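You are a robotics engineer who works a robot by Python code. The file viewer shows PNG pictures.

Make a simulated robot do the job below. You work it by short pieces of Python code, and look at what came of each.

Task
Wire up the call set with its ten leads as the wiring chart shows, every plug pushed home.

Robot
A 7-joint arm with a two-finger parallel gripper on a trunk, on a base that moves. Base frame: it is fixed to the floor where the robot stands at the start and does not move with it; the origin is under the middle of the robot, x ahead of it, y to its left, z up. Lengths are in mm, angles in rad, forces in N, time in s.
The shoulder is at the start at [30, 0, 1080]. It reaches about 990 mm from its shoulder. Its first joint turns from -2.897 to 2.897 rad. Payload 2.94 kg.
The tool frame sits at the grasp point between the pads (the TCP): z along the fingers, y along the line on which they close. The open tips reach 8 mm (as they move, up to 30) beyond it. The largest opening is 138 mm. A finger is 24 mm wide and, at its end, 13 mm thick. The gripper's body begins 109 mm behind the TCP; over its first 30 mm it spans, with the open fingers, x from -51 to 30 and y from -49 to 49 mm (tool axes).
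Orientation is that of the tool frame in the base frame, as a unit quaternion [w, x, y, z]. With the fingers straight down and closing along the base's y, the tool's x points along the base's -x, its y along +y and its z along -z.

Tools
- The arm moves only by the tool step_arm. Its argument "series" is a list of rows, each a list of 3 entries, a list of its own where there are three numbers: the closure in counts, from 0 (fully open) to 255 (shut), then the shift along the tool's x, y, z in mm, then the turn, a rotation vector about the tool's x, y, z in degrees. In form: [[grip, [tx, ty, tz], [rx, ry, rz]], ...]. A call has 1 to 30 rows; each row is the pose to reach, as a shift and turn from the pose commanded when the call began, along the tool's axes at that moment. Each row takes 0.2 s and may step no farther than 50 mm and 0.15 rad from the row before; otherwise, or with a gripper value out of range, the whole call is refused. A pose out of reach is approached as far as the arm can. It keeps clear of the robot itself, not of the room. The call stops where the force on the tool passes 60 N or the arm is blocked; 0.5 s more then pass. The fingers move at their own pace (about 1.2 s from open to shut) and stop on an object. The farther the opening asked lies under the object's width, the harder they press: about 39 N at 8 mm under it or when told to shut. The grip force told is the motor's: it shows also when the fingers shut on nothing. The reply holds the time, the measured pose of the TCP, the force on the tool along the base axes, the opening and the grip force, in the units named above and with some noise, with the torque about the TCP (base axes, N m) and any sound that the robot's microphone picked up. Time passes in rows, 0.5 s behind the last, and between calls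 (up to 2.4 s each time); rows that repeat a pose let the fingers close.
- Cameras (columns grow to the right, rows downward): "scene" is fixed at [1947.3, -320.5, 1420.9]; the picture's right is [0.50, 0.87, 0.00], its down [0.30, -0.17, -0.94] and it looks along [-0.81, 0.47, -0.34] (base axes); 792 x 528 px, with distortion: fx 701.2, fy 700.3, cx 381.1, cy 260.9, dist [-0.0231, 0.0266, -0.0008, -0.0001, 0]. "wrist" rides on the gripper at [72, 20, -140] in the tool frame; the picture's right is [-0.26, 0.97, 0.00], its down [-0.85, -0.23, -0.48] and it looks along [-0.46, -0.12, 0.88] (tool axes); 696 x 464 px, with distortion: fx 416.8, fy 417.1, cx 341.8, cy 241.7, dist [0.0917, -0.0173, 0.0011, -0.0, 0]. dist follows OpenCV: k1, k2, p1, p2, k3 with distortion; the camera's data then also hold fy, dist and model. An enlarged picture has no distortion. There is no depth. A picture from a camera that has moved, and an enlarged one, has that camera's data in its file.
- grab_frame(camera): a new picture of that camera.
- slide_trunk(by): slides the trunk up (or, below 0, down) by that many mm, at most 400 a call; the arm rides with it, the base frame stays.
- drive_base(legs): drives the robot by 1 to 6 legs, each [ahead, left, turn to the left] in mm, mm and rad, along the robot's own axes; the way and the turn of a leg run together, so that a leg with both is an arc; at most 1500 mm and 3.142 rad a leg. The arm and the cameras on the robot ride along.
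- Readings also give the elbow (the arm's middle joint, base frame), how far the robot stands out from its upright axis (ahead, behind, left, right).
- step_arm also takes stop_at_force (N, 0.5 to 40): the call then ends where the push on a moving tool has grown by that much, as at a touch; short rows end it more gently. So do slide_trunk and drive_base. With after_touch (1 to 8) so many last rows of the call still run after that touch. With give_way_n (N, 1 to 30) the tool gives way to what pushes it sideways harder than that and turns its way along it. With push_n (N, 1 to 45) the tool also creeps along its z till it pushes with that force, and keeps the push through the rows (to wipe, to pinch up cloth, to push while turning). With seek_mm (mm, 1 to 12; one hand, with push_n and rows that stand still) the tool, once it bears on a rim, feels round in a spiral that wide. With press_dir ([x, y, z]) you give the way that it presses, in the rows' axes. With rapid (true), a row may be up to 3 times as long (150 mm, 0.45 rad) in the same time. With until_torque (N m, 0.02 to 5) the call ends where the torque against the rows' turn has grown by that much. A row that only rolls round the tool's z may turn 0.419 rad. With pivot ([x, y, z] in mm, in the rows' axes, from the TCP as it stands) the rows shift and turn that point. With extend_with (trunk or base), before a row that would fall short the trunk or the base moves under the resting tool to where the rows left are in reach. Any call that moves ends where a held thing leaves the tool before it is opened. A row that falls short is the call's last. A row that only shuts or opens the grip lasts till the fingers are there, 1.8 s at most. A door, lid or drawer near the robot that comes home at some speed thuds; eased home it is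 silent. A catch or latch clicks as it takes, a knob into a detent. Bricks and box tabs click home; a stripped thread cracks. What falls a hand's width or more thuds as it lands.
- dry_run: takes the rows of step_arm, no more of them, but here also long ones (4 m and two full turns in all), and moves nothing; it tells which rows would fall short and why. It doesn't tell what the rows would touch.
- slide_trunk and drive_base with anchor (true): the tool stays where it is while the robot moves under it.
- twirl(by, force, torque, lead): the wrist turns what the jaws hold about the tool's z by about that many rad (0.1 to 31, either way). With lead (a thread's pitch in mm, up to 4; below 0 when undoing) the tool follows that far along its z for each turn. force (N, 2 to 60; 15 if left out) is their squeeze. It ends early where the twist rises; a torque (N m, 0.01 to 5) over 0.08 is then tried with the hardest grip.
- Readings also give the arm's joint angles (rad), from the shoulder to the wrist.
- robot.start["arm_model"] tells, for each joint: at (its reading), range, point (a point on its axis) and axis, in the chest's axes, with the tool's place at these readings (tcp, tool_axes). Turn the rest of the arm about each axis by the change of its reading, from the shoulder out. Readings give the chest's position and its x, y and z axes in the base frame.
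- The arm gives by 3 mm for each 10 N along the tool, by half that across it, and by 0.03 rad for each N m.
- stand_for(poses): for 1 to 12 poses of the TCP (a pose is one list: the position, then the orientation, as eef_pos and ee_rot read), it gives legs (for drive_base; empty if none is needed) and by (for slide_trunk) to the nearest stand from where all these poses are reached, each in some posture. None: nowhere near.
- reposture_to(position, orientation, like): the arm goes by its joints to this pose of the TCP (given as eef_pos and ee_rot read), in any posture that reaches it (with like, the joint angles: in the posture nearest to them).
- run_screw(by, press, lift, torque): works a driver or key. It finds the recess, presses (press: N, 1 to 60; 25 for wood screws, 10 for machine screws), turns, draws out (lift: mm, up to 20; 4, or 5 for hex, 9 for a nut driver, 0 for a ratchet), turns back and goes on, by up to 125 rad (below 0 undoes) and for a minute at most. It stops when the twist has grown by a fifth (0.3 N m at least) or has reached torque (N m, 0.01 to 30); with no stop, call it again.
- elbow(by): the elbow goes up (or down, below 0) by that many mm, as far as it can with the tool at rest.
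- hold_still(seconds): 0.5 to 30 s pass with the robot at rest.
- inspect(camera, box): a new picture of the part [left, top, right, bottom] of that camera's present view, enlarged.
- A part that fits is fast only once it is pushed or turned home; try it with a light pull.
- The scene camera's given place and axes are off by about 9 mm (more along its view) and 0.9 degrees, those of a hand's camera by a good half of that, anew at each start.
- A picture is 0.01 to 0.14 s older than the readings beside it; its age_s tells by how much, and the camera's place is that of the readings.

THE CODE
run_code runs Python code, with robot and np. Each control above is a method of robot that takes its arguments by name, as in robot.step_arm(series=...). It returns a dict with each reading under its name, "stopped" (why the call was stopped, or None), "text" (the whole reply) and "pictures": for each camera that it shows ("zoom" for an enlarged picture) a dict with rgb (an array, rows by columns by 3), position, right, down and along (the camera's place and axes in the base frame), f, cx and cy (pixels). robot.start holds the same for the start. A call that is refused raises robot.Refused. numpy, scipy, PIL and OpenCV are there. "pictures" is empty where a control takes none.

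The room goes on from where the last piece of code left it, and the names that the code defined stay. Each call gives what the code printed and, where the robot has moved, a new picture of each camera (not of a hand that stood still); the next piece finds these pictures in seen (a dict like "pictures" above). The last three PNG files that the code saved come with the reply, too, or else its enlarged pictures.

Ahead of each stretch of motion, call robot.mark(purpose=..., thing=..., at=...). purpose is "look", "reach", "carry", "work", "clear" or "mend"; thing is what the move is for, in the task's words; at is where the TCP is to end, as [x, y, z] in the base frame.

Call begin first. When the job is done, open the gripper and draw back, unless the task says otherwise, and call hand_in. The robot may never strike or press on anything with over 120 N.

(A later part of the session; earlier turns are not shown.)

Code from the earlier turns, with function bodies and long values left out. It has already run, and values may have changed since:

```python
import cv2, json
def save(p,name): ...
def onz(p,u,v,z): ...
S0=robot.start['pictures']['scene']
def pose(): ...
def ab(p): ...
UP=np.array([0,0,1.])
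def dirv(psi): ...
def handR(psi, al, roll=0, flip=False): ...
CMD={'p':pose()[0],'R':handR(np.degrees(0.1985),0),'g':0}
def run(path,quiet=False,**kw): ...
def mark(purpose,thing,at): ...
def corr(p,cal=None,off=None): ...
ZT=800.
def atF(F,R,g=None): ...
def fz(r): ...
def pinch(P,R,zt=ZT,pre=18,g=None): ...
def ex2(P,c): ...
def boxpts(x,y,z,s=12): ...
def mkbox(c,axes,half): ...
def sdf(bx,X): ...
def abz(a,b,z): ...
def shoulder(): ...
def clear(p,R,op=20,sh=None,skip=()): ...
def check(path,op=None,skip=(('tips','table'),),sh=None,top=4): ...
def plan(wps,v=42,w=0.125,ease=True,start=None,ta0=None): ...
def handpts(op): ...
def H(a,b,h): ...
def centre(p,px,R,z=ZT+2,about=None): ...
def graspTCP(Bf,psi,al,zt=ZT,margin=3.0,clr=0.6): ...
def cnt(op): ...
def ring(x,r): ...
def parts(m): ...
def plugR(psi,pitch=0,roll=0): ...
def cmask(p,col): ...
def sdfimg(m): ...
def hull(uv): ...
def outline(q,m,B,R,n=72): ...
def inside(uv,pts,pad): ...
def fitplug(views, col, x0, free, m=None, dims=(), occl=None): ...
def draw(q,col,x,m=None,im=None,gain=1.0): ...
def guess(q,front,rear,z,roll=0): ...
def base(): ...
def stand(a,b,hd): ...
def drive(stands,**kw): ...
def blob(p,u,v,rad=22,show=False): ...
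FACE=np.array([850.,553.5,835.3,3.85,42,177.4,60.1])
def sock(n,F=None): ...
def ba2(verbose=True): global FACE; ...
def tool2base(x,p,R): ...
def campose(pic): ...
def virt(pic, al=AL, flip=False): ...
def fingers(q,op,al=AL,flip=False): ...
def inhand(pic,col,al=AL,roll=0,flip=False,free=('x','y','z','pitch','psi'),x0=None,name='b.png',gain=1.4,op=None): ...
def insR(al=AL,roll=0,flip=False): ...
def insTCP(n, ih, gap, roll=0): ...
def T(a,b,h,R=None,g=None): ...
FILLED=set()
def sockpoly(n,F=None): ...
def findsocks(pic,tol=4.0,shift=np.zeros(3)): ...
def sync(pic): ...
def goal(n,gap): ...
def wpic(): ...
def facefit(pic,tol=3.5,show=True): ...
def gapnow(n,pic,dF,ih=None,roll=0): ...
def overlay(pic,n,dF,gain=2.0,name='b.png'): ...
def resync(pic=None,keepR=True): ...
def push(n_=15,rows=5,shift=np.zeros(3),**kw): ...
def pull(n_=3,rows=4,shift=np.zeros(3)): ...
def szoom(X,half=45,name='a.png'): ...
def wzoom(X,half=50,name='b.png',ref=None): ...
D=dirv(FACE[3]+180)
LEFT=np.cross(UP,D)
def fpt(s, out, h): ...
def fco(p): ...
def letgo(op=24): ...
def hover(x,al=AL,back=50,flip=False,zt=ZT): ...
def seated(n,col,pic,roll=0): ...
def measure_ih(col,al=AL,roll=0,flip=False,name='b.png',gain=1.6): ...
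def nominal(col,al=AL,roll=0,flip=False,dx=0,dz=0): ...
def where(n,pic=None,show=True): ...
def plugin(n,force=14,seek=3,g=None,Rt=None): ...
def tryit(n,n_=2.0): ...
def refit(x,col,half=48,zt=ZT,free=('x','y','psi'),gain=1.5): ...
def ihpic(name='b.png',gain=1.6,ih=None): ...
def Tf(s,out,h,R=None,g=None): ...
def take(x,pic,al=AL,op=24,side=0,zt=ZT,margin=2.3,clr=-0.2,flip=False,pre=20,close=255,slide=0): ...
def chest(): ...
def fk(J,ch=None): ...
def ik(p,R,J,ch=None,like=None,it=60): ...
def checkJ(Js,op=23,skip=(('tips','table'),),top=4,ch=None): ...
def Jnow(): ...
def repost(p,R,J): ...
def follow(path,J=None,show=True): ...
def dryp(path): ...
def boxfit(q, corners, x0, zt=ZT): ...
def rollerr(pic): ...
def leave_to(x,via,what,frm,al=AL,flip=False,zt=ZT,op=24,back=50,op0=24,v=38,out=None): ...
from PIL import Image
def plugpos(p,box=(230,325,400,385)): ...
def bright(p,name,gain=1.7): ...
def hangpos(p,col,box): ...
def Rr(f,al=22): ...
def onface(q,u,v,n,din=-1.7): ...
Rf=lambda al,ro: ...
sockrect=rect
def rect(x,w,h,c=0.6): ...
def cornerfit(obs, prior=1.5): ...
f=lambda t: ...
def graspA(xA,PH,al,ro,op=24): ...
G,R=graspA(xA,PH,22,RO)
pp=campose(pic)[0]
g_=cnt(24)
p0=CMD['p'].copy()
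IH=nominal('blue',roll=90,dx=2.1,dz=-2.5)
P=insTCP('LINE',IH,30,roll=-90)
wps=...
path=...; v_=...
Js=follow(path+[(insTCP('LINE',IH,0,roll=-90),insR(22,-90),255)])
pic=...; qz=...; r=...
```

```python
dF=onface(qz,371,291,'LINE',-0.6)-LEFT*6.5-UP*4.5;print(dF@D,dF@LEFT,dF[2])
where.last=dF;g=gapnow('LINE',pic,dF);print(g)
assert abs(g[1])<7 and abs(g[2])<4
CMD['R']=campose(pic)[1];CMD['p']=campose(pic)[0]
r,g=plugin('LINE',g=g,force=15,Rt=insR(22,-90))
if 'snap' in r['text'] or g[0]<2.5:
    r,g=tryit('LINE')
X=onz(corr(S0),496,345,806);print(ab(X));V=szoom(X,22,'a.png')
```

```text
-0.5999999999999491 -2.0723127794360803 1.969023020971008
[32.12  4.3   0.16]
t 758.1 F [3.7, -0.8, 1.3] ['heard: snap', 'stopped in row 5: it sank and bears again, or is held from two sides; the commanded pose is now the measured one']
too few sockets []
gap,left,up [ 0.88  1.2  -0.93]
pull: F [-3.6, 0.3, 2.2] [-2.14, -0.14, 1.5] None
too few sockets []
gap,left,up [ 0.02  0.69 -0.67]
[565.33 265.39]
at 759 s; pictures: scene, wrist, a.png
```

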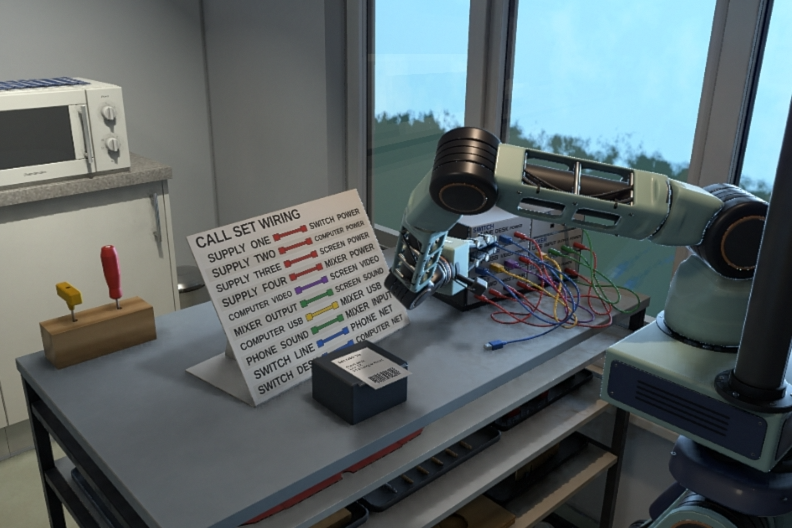

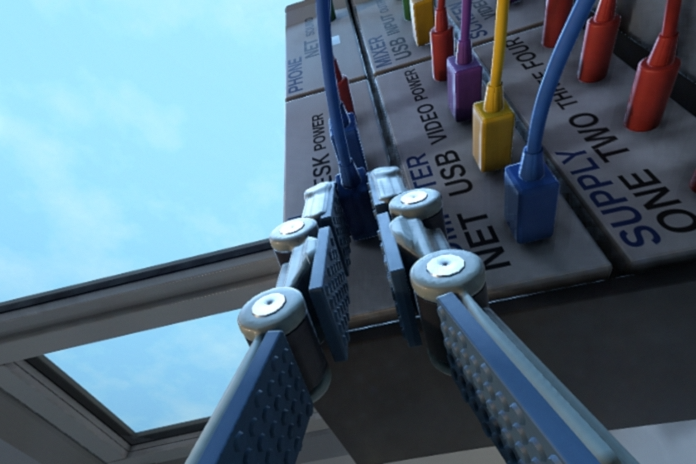

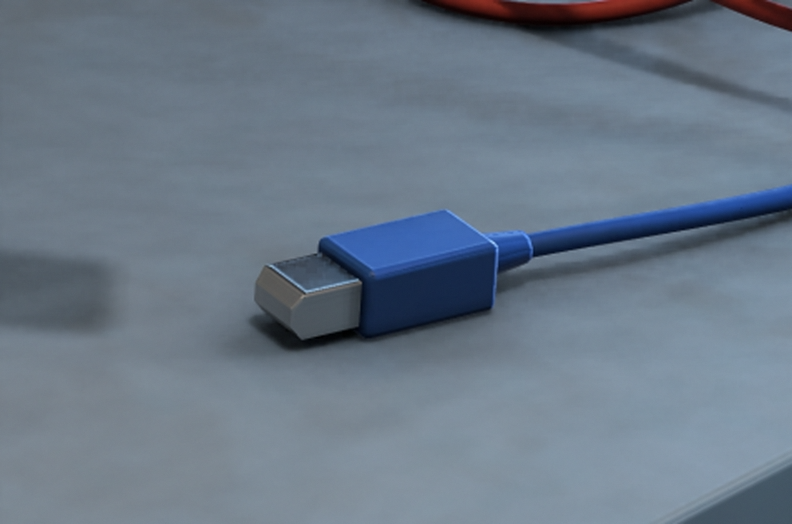

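```python
FILLED.add('LINE')
q=corr(V)
c={(0,-1,1):(319,240),(0,1,1):(368,276),(1,-1,1):(446,209),(1,1,1):(498,243),(0,1,0):(366,339),(1,1,0):(494,309)}
v=boxfit(q,c,guess(q,(343,258),(472,226),812));print(ab(v[:2]))
x=dict(x=v[0],y=v[1]+2.5,z=806,psi=v[2]%360,pitch=0,roll=0);psi1=x['psi']
f=lambda t:184+(psi1-184)*t
pic=resync();CMD['R']=campose(pic)[1]
via=[(H(482,303,176),handR(f(0.05),12,-68)),(H(510,275,180),handR(f(0.35),3,-32)),(H(545,272,140),handR(f(0.8),7,-6))]
r=leave_to(x,via,'last blue lead, second plug','SWITCH LINE',al=17,op=27,op0=24)
if r:
    Vw=wzoom(np.array([x['x'],x['y'],806])-dirv(x['psi'])*13,50,None);q=corr(Vw,off={})
    x,_=fitplug([q],'blue',x,['x','y','psi']);Image.fromarray(draw(q,'blue',x,gain=1.3)).save('b.png')
```

```text
x,y,psi,L,width,height [1012.79  463.84  -93.34   25.39   14.08   11.61] rms 0.8
[561.84 253.02]
J end [ 0.64  0.7   0.36  2.12  0.18  0.38 -1.82] J6 range 0.38 1.12 J7 -1.82 1.02 J5 -0.93 0.19 max step 0.25 err 0.0001
[(('tips', 'set'), 9, 0), (('fingers', 'set'), 16, 0), (('fingers', 'table'), 26, 22), (('fore', 'parcel'), 44, 1)]
dry: every row is in reach
t 764.5 pos [1016.1, 493.7, 882.3] q [0.105, 0.721, 0.676, -0.109] F [0.3, -0.8, 0.7] open 26.3 gf 0.0 stop None
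   J [0.698, 0.578, 0.412, 2.136, 0.175, 0.497, -1.794] base [1445.9, 528.2, -2.93] chest z 1144.8 elbow [1215.8, 614.4, 1430.8]
   extra {"joints allow a turn about the tool's z of": [5.585, -2.269]}
   rows 22 resid [ 1.59 -1.97  1.17] [-0.42 -0.21 -0.31]
blue {'x': 1010.9, 'y': 467.5, 'z': 806.0, 'psi': 265.8, 'pitch': 0.0, 'roll': 0.0} {} median err 0.06, inliers 100%
at 764 s; pictures: scene, wrist, b.png
```

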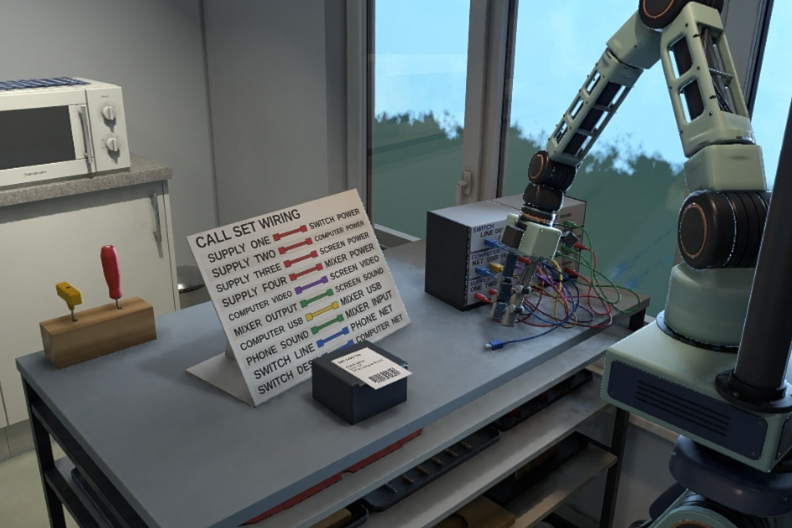

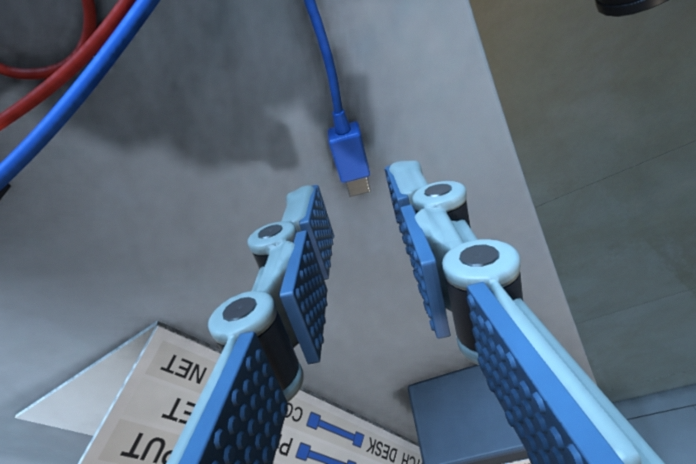

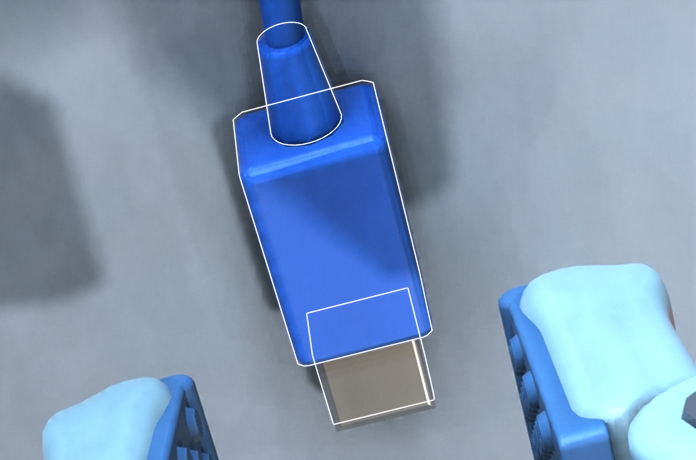

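```python
CMD['R']=campose(Vw)[1]
r=take(x,Vw,al=17,op=27,margin=2.6); IH=nominal('blue',al=17,dx=1.0)
assert 14<r['opening']<17.5
psi0=x['psi']%360
P=insTCP('PNET',IH,30);print(ab(P),P[2]-ZT)
pic=resync();CMD['R']=campose(pic)[1];p0=CMD['p'].copy()
wps=[(p0+UP*35+dirv(psi0)*3,Rr(0.02,17)),T(552,295,150,Rr(0.25,15)),T(535,410,245,Rr(0.7,15)),T(520,540,232,Rr(1,17)),(P,insR(17))]
path=plan(wps,v=36);Js=follow(path+[(insTCP('PNET',IH,0),insR(17),255)])
if dryp(path) and Js[:,5].min()>0.15:
    mark('carry','last blue lead, second plug to PHONE NET',P)
    r=run(path);pic=wpic();print(rollerr(pic));Vz=ihpic('b.png');qz=corr(Vz,off={})
    Vc=robot.inspect(camera='wrist',box=[325,235,415,295])['pictures']['zoom'];qc=corr(Vc,off={})
    im=np.clip(Vc['rgb'].astype(float)*1.6,0,255).astype(np.uint8).copy();print(sockrect(im,qc,'PNET',D*-1.7+LEFT*-0.8+UP*-0.8,13,9).round());Image.fromarray(im).save('a.png')
```

```text
down [ 3.4  -1.33 -0.42] [0.2, 1.5, 0.8] 26.3
gripped: opening 15.9 force [0.36, 0.07, 0.3]
[504.8  577.57] 181.9283512225876
J end [ 0.69  0.61 -0.01  1.58  0.25  0.71 -0.73] J6 range 0.39 0.77 J7 -1.77 -0.71 J5 0.15 0.27 max step 0.12 err 0.0
[(('tips', 'set'), 3, 17), (('fingers', 'set'), 9, 17), (('fingers', 'table'), 34, 0), (('body', 'set'), 100, 17)]
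dry: every row is in reach
t 770.3 pos [892.8, 769.1, 984.1] q [0.006, 0.989, 0.035, -0.146] F [0.6, 0.1, -0.1] open 15.9 gf 38.6 stop None
   J [0.724, 0.553, 0.0, 1.688, 0.26, 0.668, -0.77] base [1445.9, 528.2, -2.93] chest z 1144.8 elbow [1227.4, 630.4, 1436.2]
   extra {"joints allow a turn about the tool's z of": [4.363, -3.142]}
   rows 17 resid [ 0.49 -1.45  2.17] [-0.08 -0.21  0.16]
[ 0.03 -0.2   0.03]
[[511. 312.]
 [488. 203.]
 [285. 249.]
 [301. 359.]]
at 771 s; pictures: scene, wrist, b.png, a.png
```

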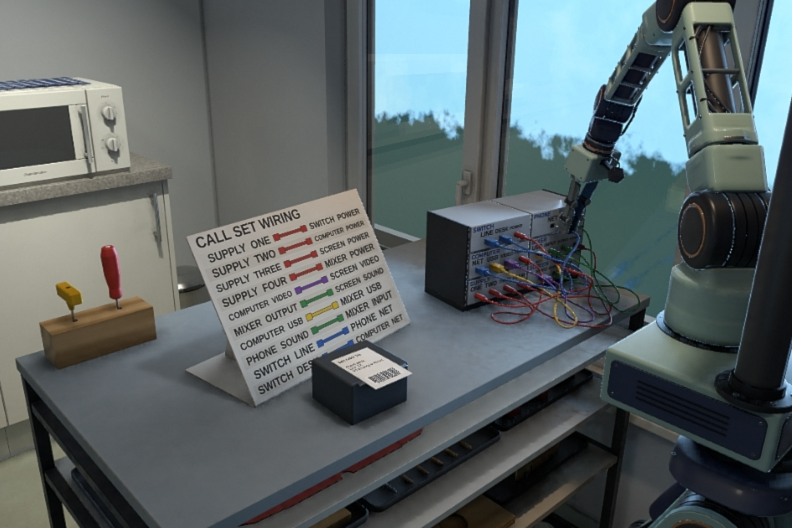

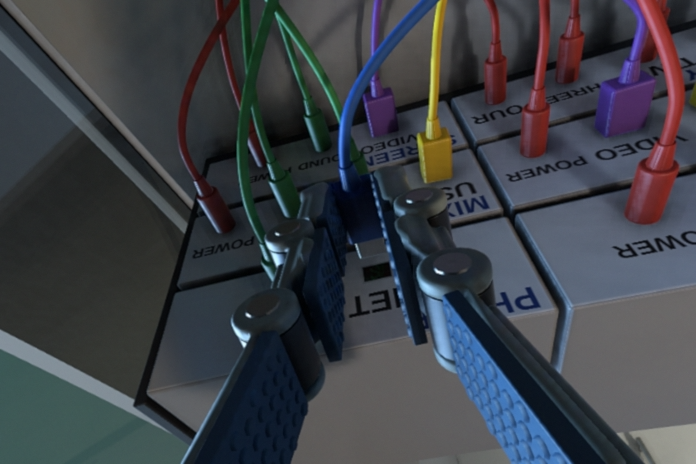

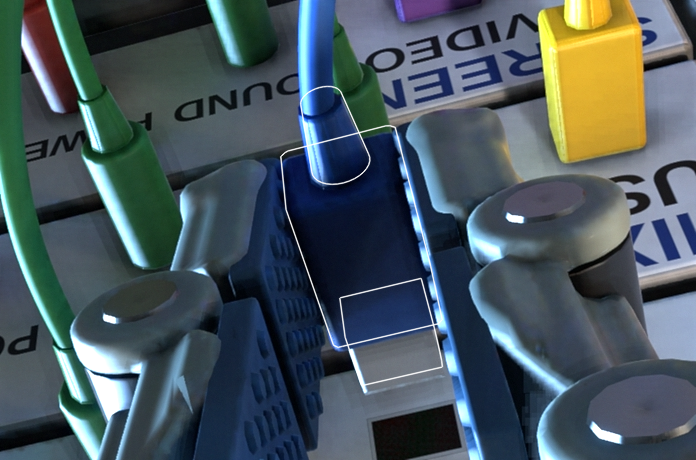

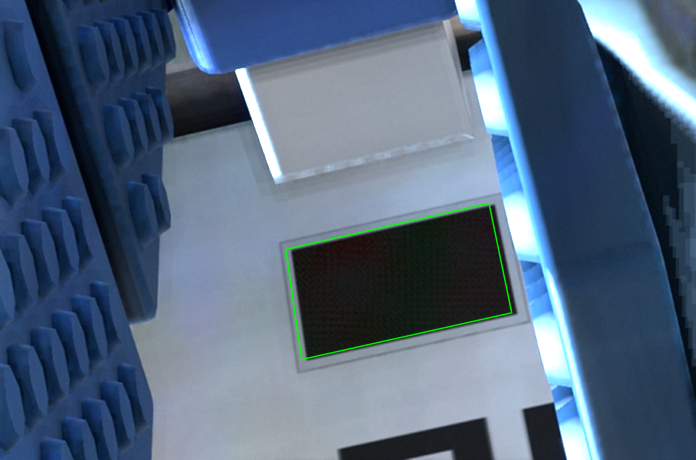

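```python
IH=nominal('blue',al=17,dx=1.6)
obs=[(qc,'PNET',-1,-1,(291,250)),(qc,'PNET',1,-1,(494,204)),(qc,'PNET',1,1,(517,314)),(qc,'PNET',-1,1,(306,359))]
dF=cornerfit(obs,0.7);where.last=dF;g=gapnow('PNET',pic,dF);print(g)
assert abs(g[1])<5 and abs(g[2])<5
CMD['R']=campose(pic)[1];CMD['p']=campose(pic)[0]
r,g=plugin('PNET',g=g,force=15,Rt=insR(17))
if 'snap' in r['text'] or g[0]<2.5:
    r,g=tryit('PNET')
V=szoom(fpt(150,40,100),48,'a.png')
```

```text
in,left,up,w,h [-1.33 -0.51 -0.94 12.98  8.93] rms mm 0.04
[27.92  0.88  0.92]
t 775.5 F [3.3, -1.2, 2.0] ['heard: snap', 'stopped in row 5: it sank and bears again, or is held from two sides; the commanded pose is now the measured one']
too few sockets []
gap,left,up [1.15 0.42 1.93]
pull: F [-2.3, -0.4, 0.4] [-1.94, -0.86, 1.07] None
too few sockets []
gap,left,up [1.33 0.42 1.97]
at 777 s; pictures: scene, wrist, a.png
```

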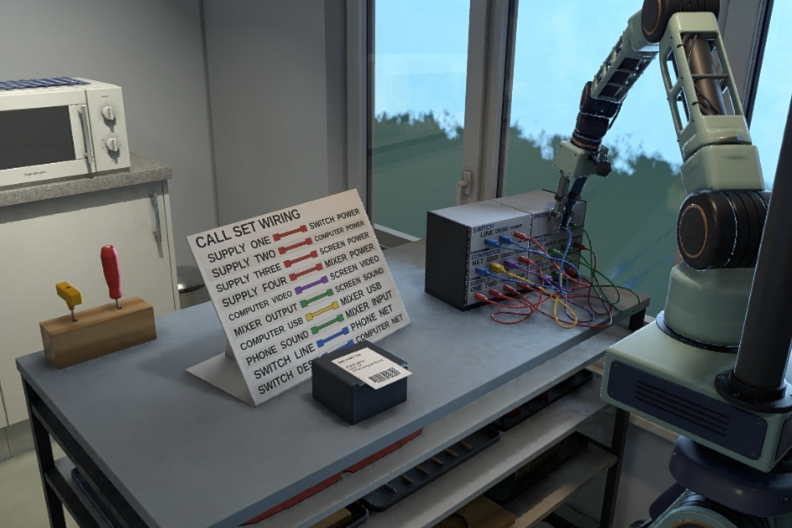

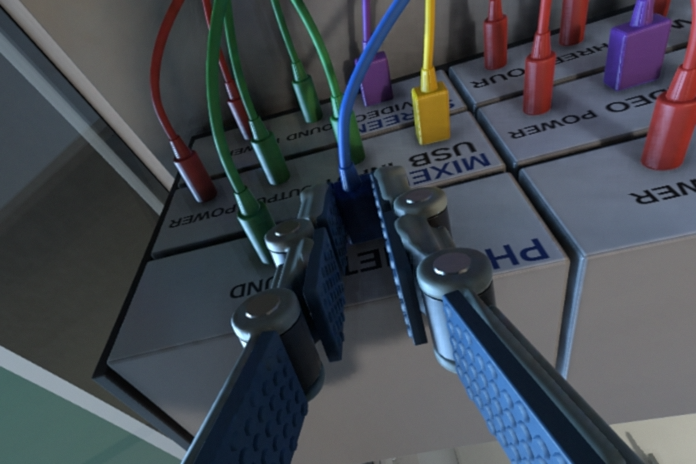

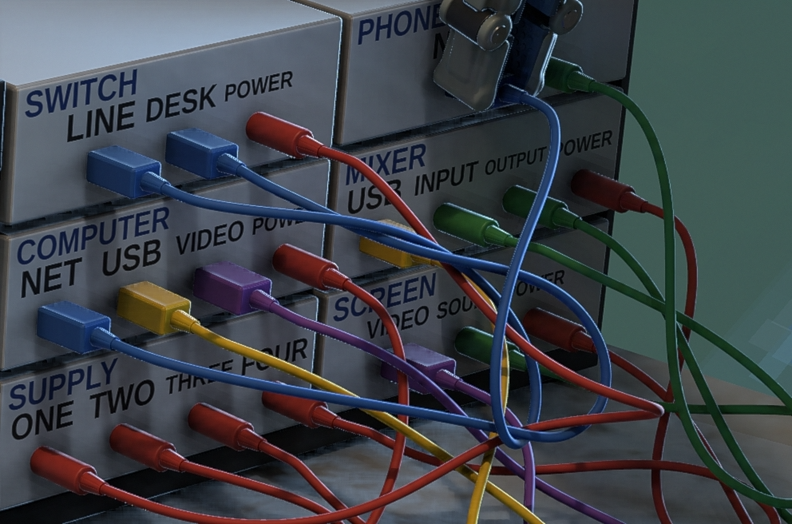

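```python
FILLED.add('PNET')
pic=resync();CMD['R']=campose(pic)[1];p=CMD['p'].copy()
E=H(545,545,335)
wps=[(p-CMD['R'][:,2]*26-D*8,None,cnt(26)),(p+UP*85-D*30,None,cnt(40)),(E,None,0)]
path=plan(wps,v=32,start=(p,CMD['R'],cnt(26)));Js=follow(path);check(path)
if dryp(path) and Js[:,5].min()>0.2:
    mark('clear','plug in PHONE NET',E);run([(p,CMD['R'],cnt(26))],quiet=True);r=run(path+[path[-1]]*2)
    Va=szoom(fpt(60,15,96),30,None);bright(Va,'a.png',1.5)
    Vb=szoom(fpt(240,15,96),30,None);bright(Vb,'b.png',1.9)
    Vc=szoom(fpt(150,90,60),75,None);bright(Vc,'c.png',1.5)
```

```text
J end [ 0.68  0.28 -0.05  1.63  0.19  1.03 -0.67] J6 range 0.78 1.03 J7 -0.7 -0.67 J5 0.19 0.22 max step 0.07 err 0.0
[(('tips', 'set'), 10, 0), (('fingers', 'set'), 15, 0), (('body', 'set'), 108, 0), (('body', 'wall'), 139, 0)]
8 rows, reach 554 [(('tips', 'set'), 10, 0), (('fingers', 'set'), 15, 0), (('body', 'set'), 108, 0), (('fingers', 'wall'), 132, 7)]
dry: every row is in reach
t 779.2 pos [937.6, 745.1, 1134.8] q [0.007, 0.992, 0.032, -0.12] F [-0.2, -0.1, 1.0] open 138.1 gf 0.0 stop None
   J [0.668, 0.283, -0.056, 1.625, 0.176, 1.04, -0.649] base [1445.9, 528.2, -2.93] chest z 1144.8 elbow [1299.1, 581.3, 1485.6]
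   extra {'mean force': [-0.4, -0.11, -0.1], "joints allow a turn about the tool's z of": [3.84, -2.443]}
   rows 10 resid [-0.58 -1.53 -0.2 ] [ 0.18 -0.66 -0.19]
at 779 s; pictures: scene, wrist, a.png, b.png, c.png
```

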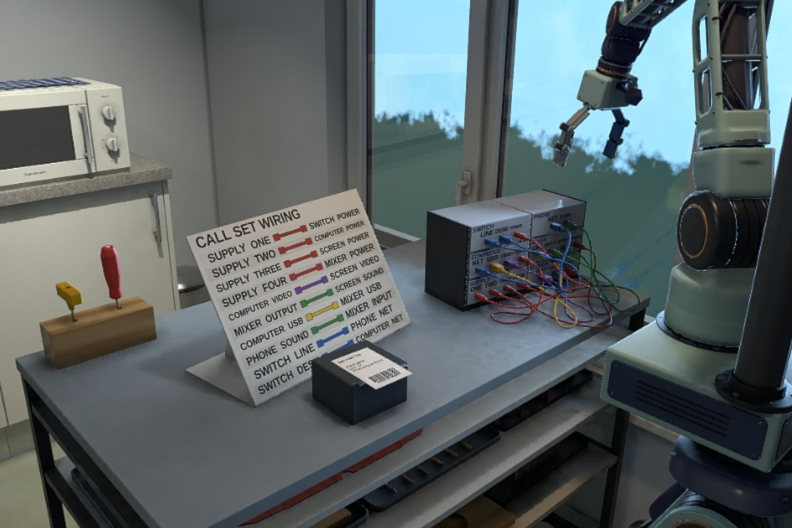

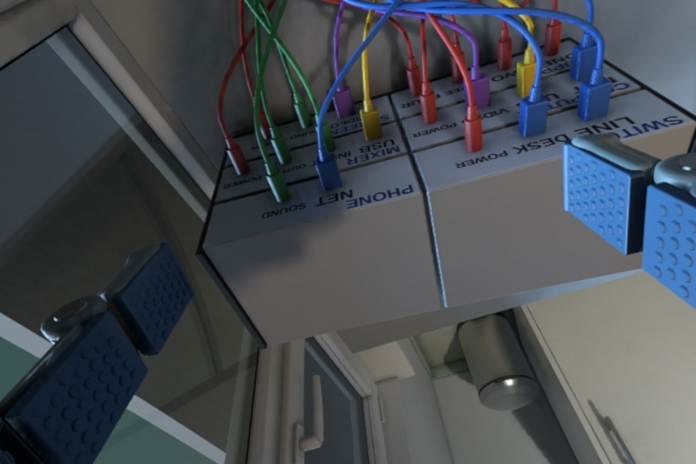

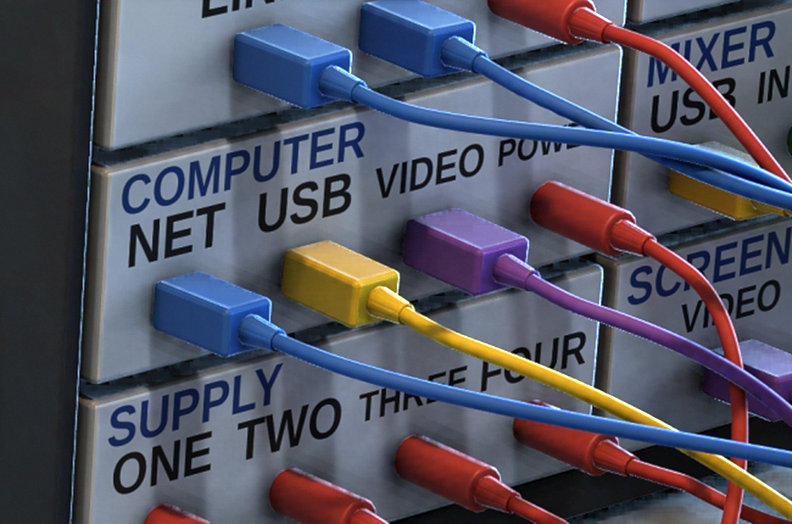

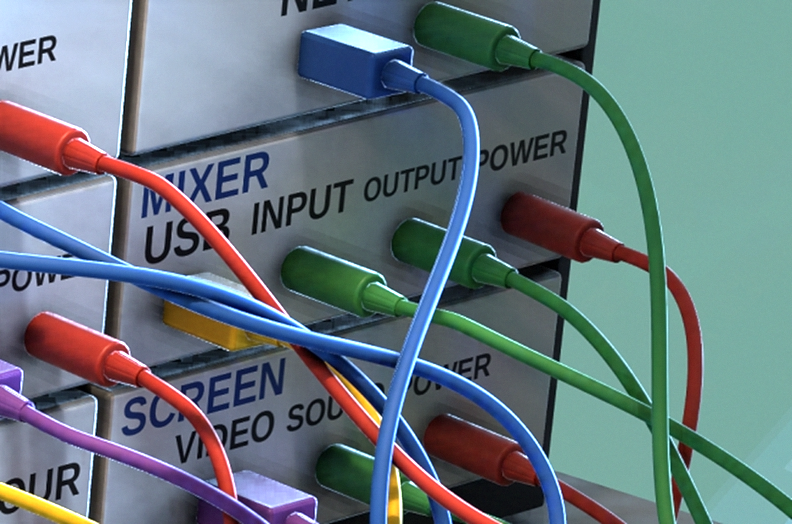

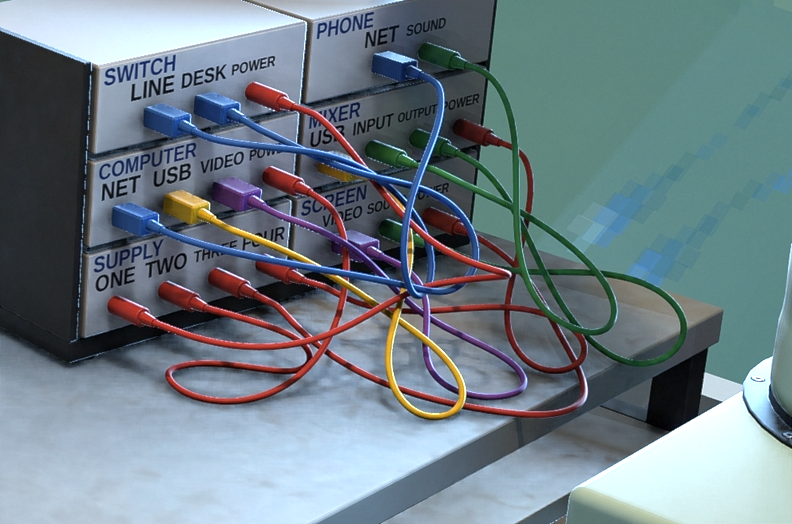

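```python
cols=dict(ONE='red',TWO='red',THREE='red',FOUR='red',CNET='blue',CUSB='yellow',CVIDEO='purple',CPOWER='red',LINE='blue',DESK='blue',SWPOWER='red',SVIDEO='purple',SSOUND='green',SPOWER='red',MUSB='yellow',MINPUT='green',MOUTPUT='green',MPOWER='red',PNET='blue',PSOUND='green')
import io,contextlib
out={};tiles=[]
for n,cn in cols.items():
    V=szoom(sock(n)-D*14,17,None);q=corr(V);S=sock(n);x0=dict(x=S[0],y=S[1],z=S[2],psi=FACE[3]+180,pitch=0,roll=0)
    with contextlib.redirect_stdout(io.StringIO()) as s_:
        xx,_=fitplug([q],cn,x0,['x','z'])
    out[n]=((S[0]-xx['x'])/D[0],xx['z']-S[2]);print(n,np.round(out[n],1),s_.getvalue().split('median')[1].strip())
    tiles.append(cv2.resize(np.clip(V['rgb'][90:434,166:626].astype(float)*1.6,0,255).astype(np.uint8),(260,195),interpolation=cv2.INTER_AREA))
Image.fromarray(np.vstack([np.hstack(tiles[i*5:i*5+5]) for i in range(4)])).save('a.png')
V=robot.inspect(camera='scene',box=[150,185,480,405])['pictures']['zoom'];save(V,'b.png')
V=robot.inspect(camera='wrist',box=[205,0,640,230])['pictures']['zoom'];bright(V,'c.png',1.5)
```

```text
ONE [0.  0.3] err 0.18, inliers 94%
TWO [-0.2  0.3] err 0.25, inliers 77%
THREE [ 0.4 -0. ] err 0.22, inliers 75%
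FOUR [0.1 0.3] err 0.42, inliers 54%
CNET [0.9 0.7] err 0.20, inliers 94%
CUSB [ 1.  -0.3] err 0.18, inliers 98%
CVIDEO [ 1.1 -0.4] err 0.16, inliers 98%
CPOWER [-0.6 -0.5] err 0.35, inliers 78%
LINE [ 1. -0.] err 0.21, inliers 73%
DESK [ 0.1 -0.4] err 0.24, inliers 55%
SWPOWER [-0.3 -0.4] err 0.38, inliers 78%
SVIDEO [-0.1  0.3] err 0.84, inliers 42%
SSOUND [-0.3  0.3] err 0.32, inliers 57%
SPOWER [-0.8 -0.9] err 0.29, inliers 72%
MUSB [0.6 0.2] err 3.49, inliers 47%
MINPUT [-0.2  0. ] err 0.22, inliers 58%
MOUTPUT [-0.4 -0.7] err 0.46, inliers 62%
MPOWER [ 0.2 -0.8] err 0.31, inliers 66%
PNET [0.  0.2] err 0.16, inliers 56%
PSOUND [-0.4 -0.7] err 0.32, inliers 68%
at 779 s; pictures: a.png, b.png, c.png
```

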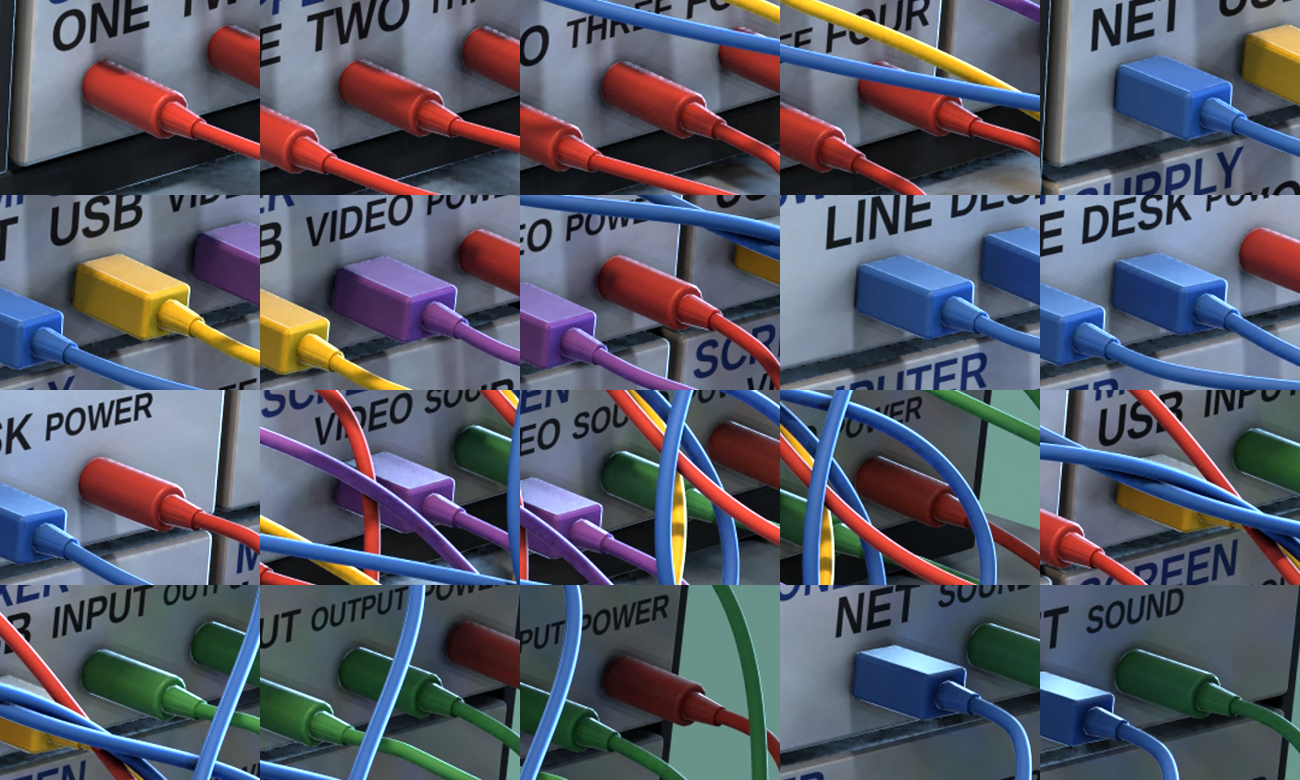

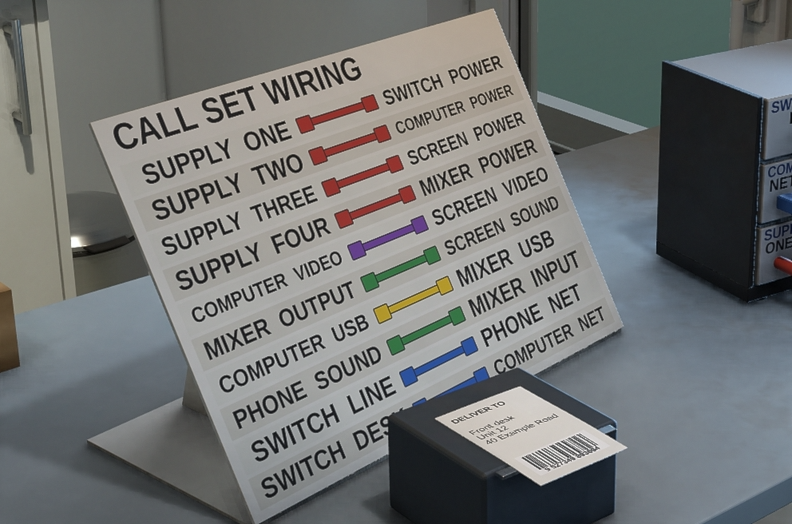

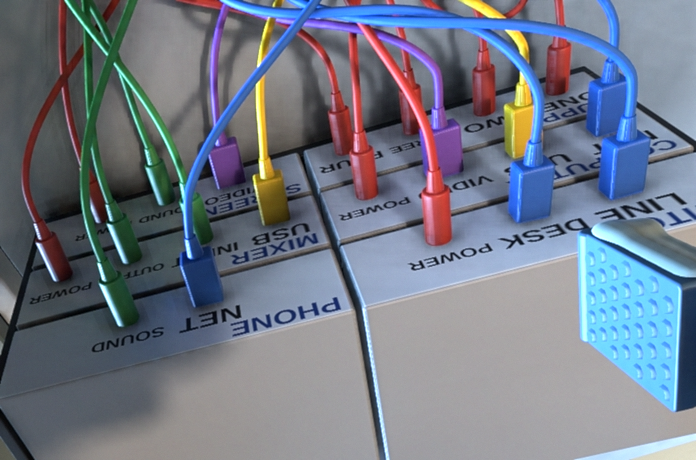

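Request:
hand_in()

```text
Handed in.
```

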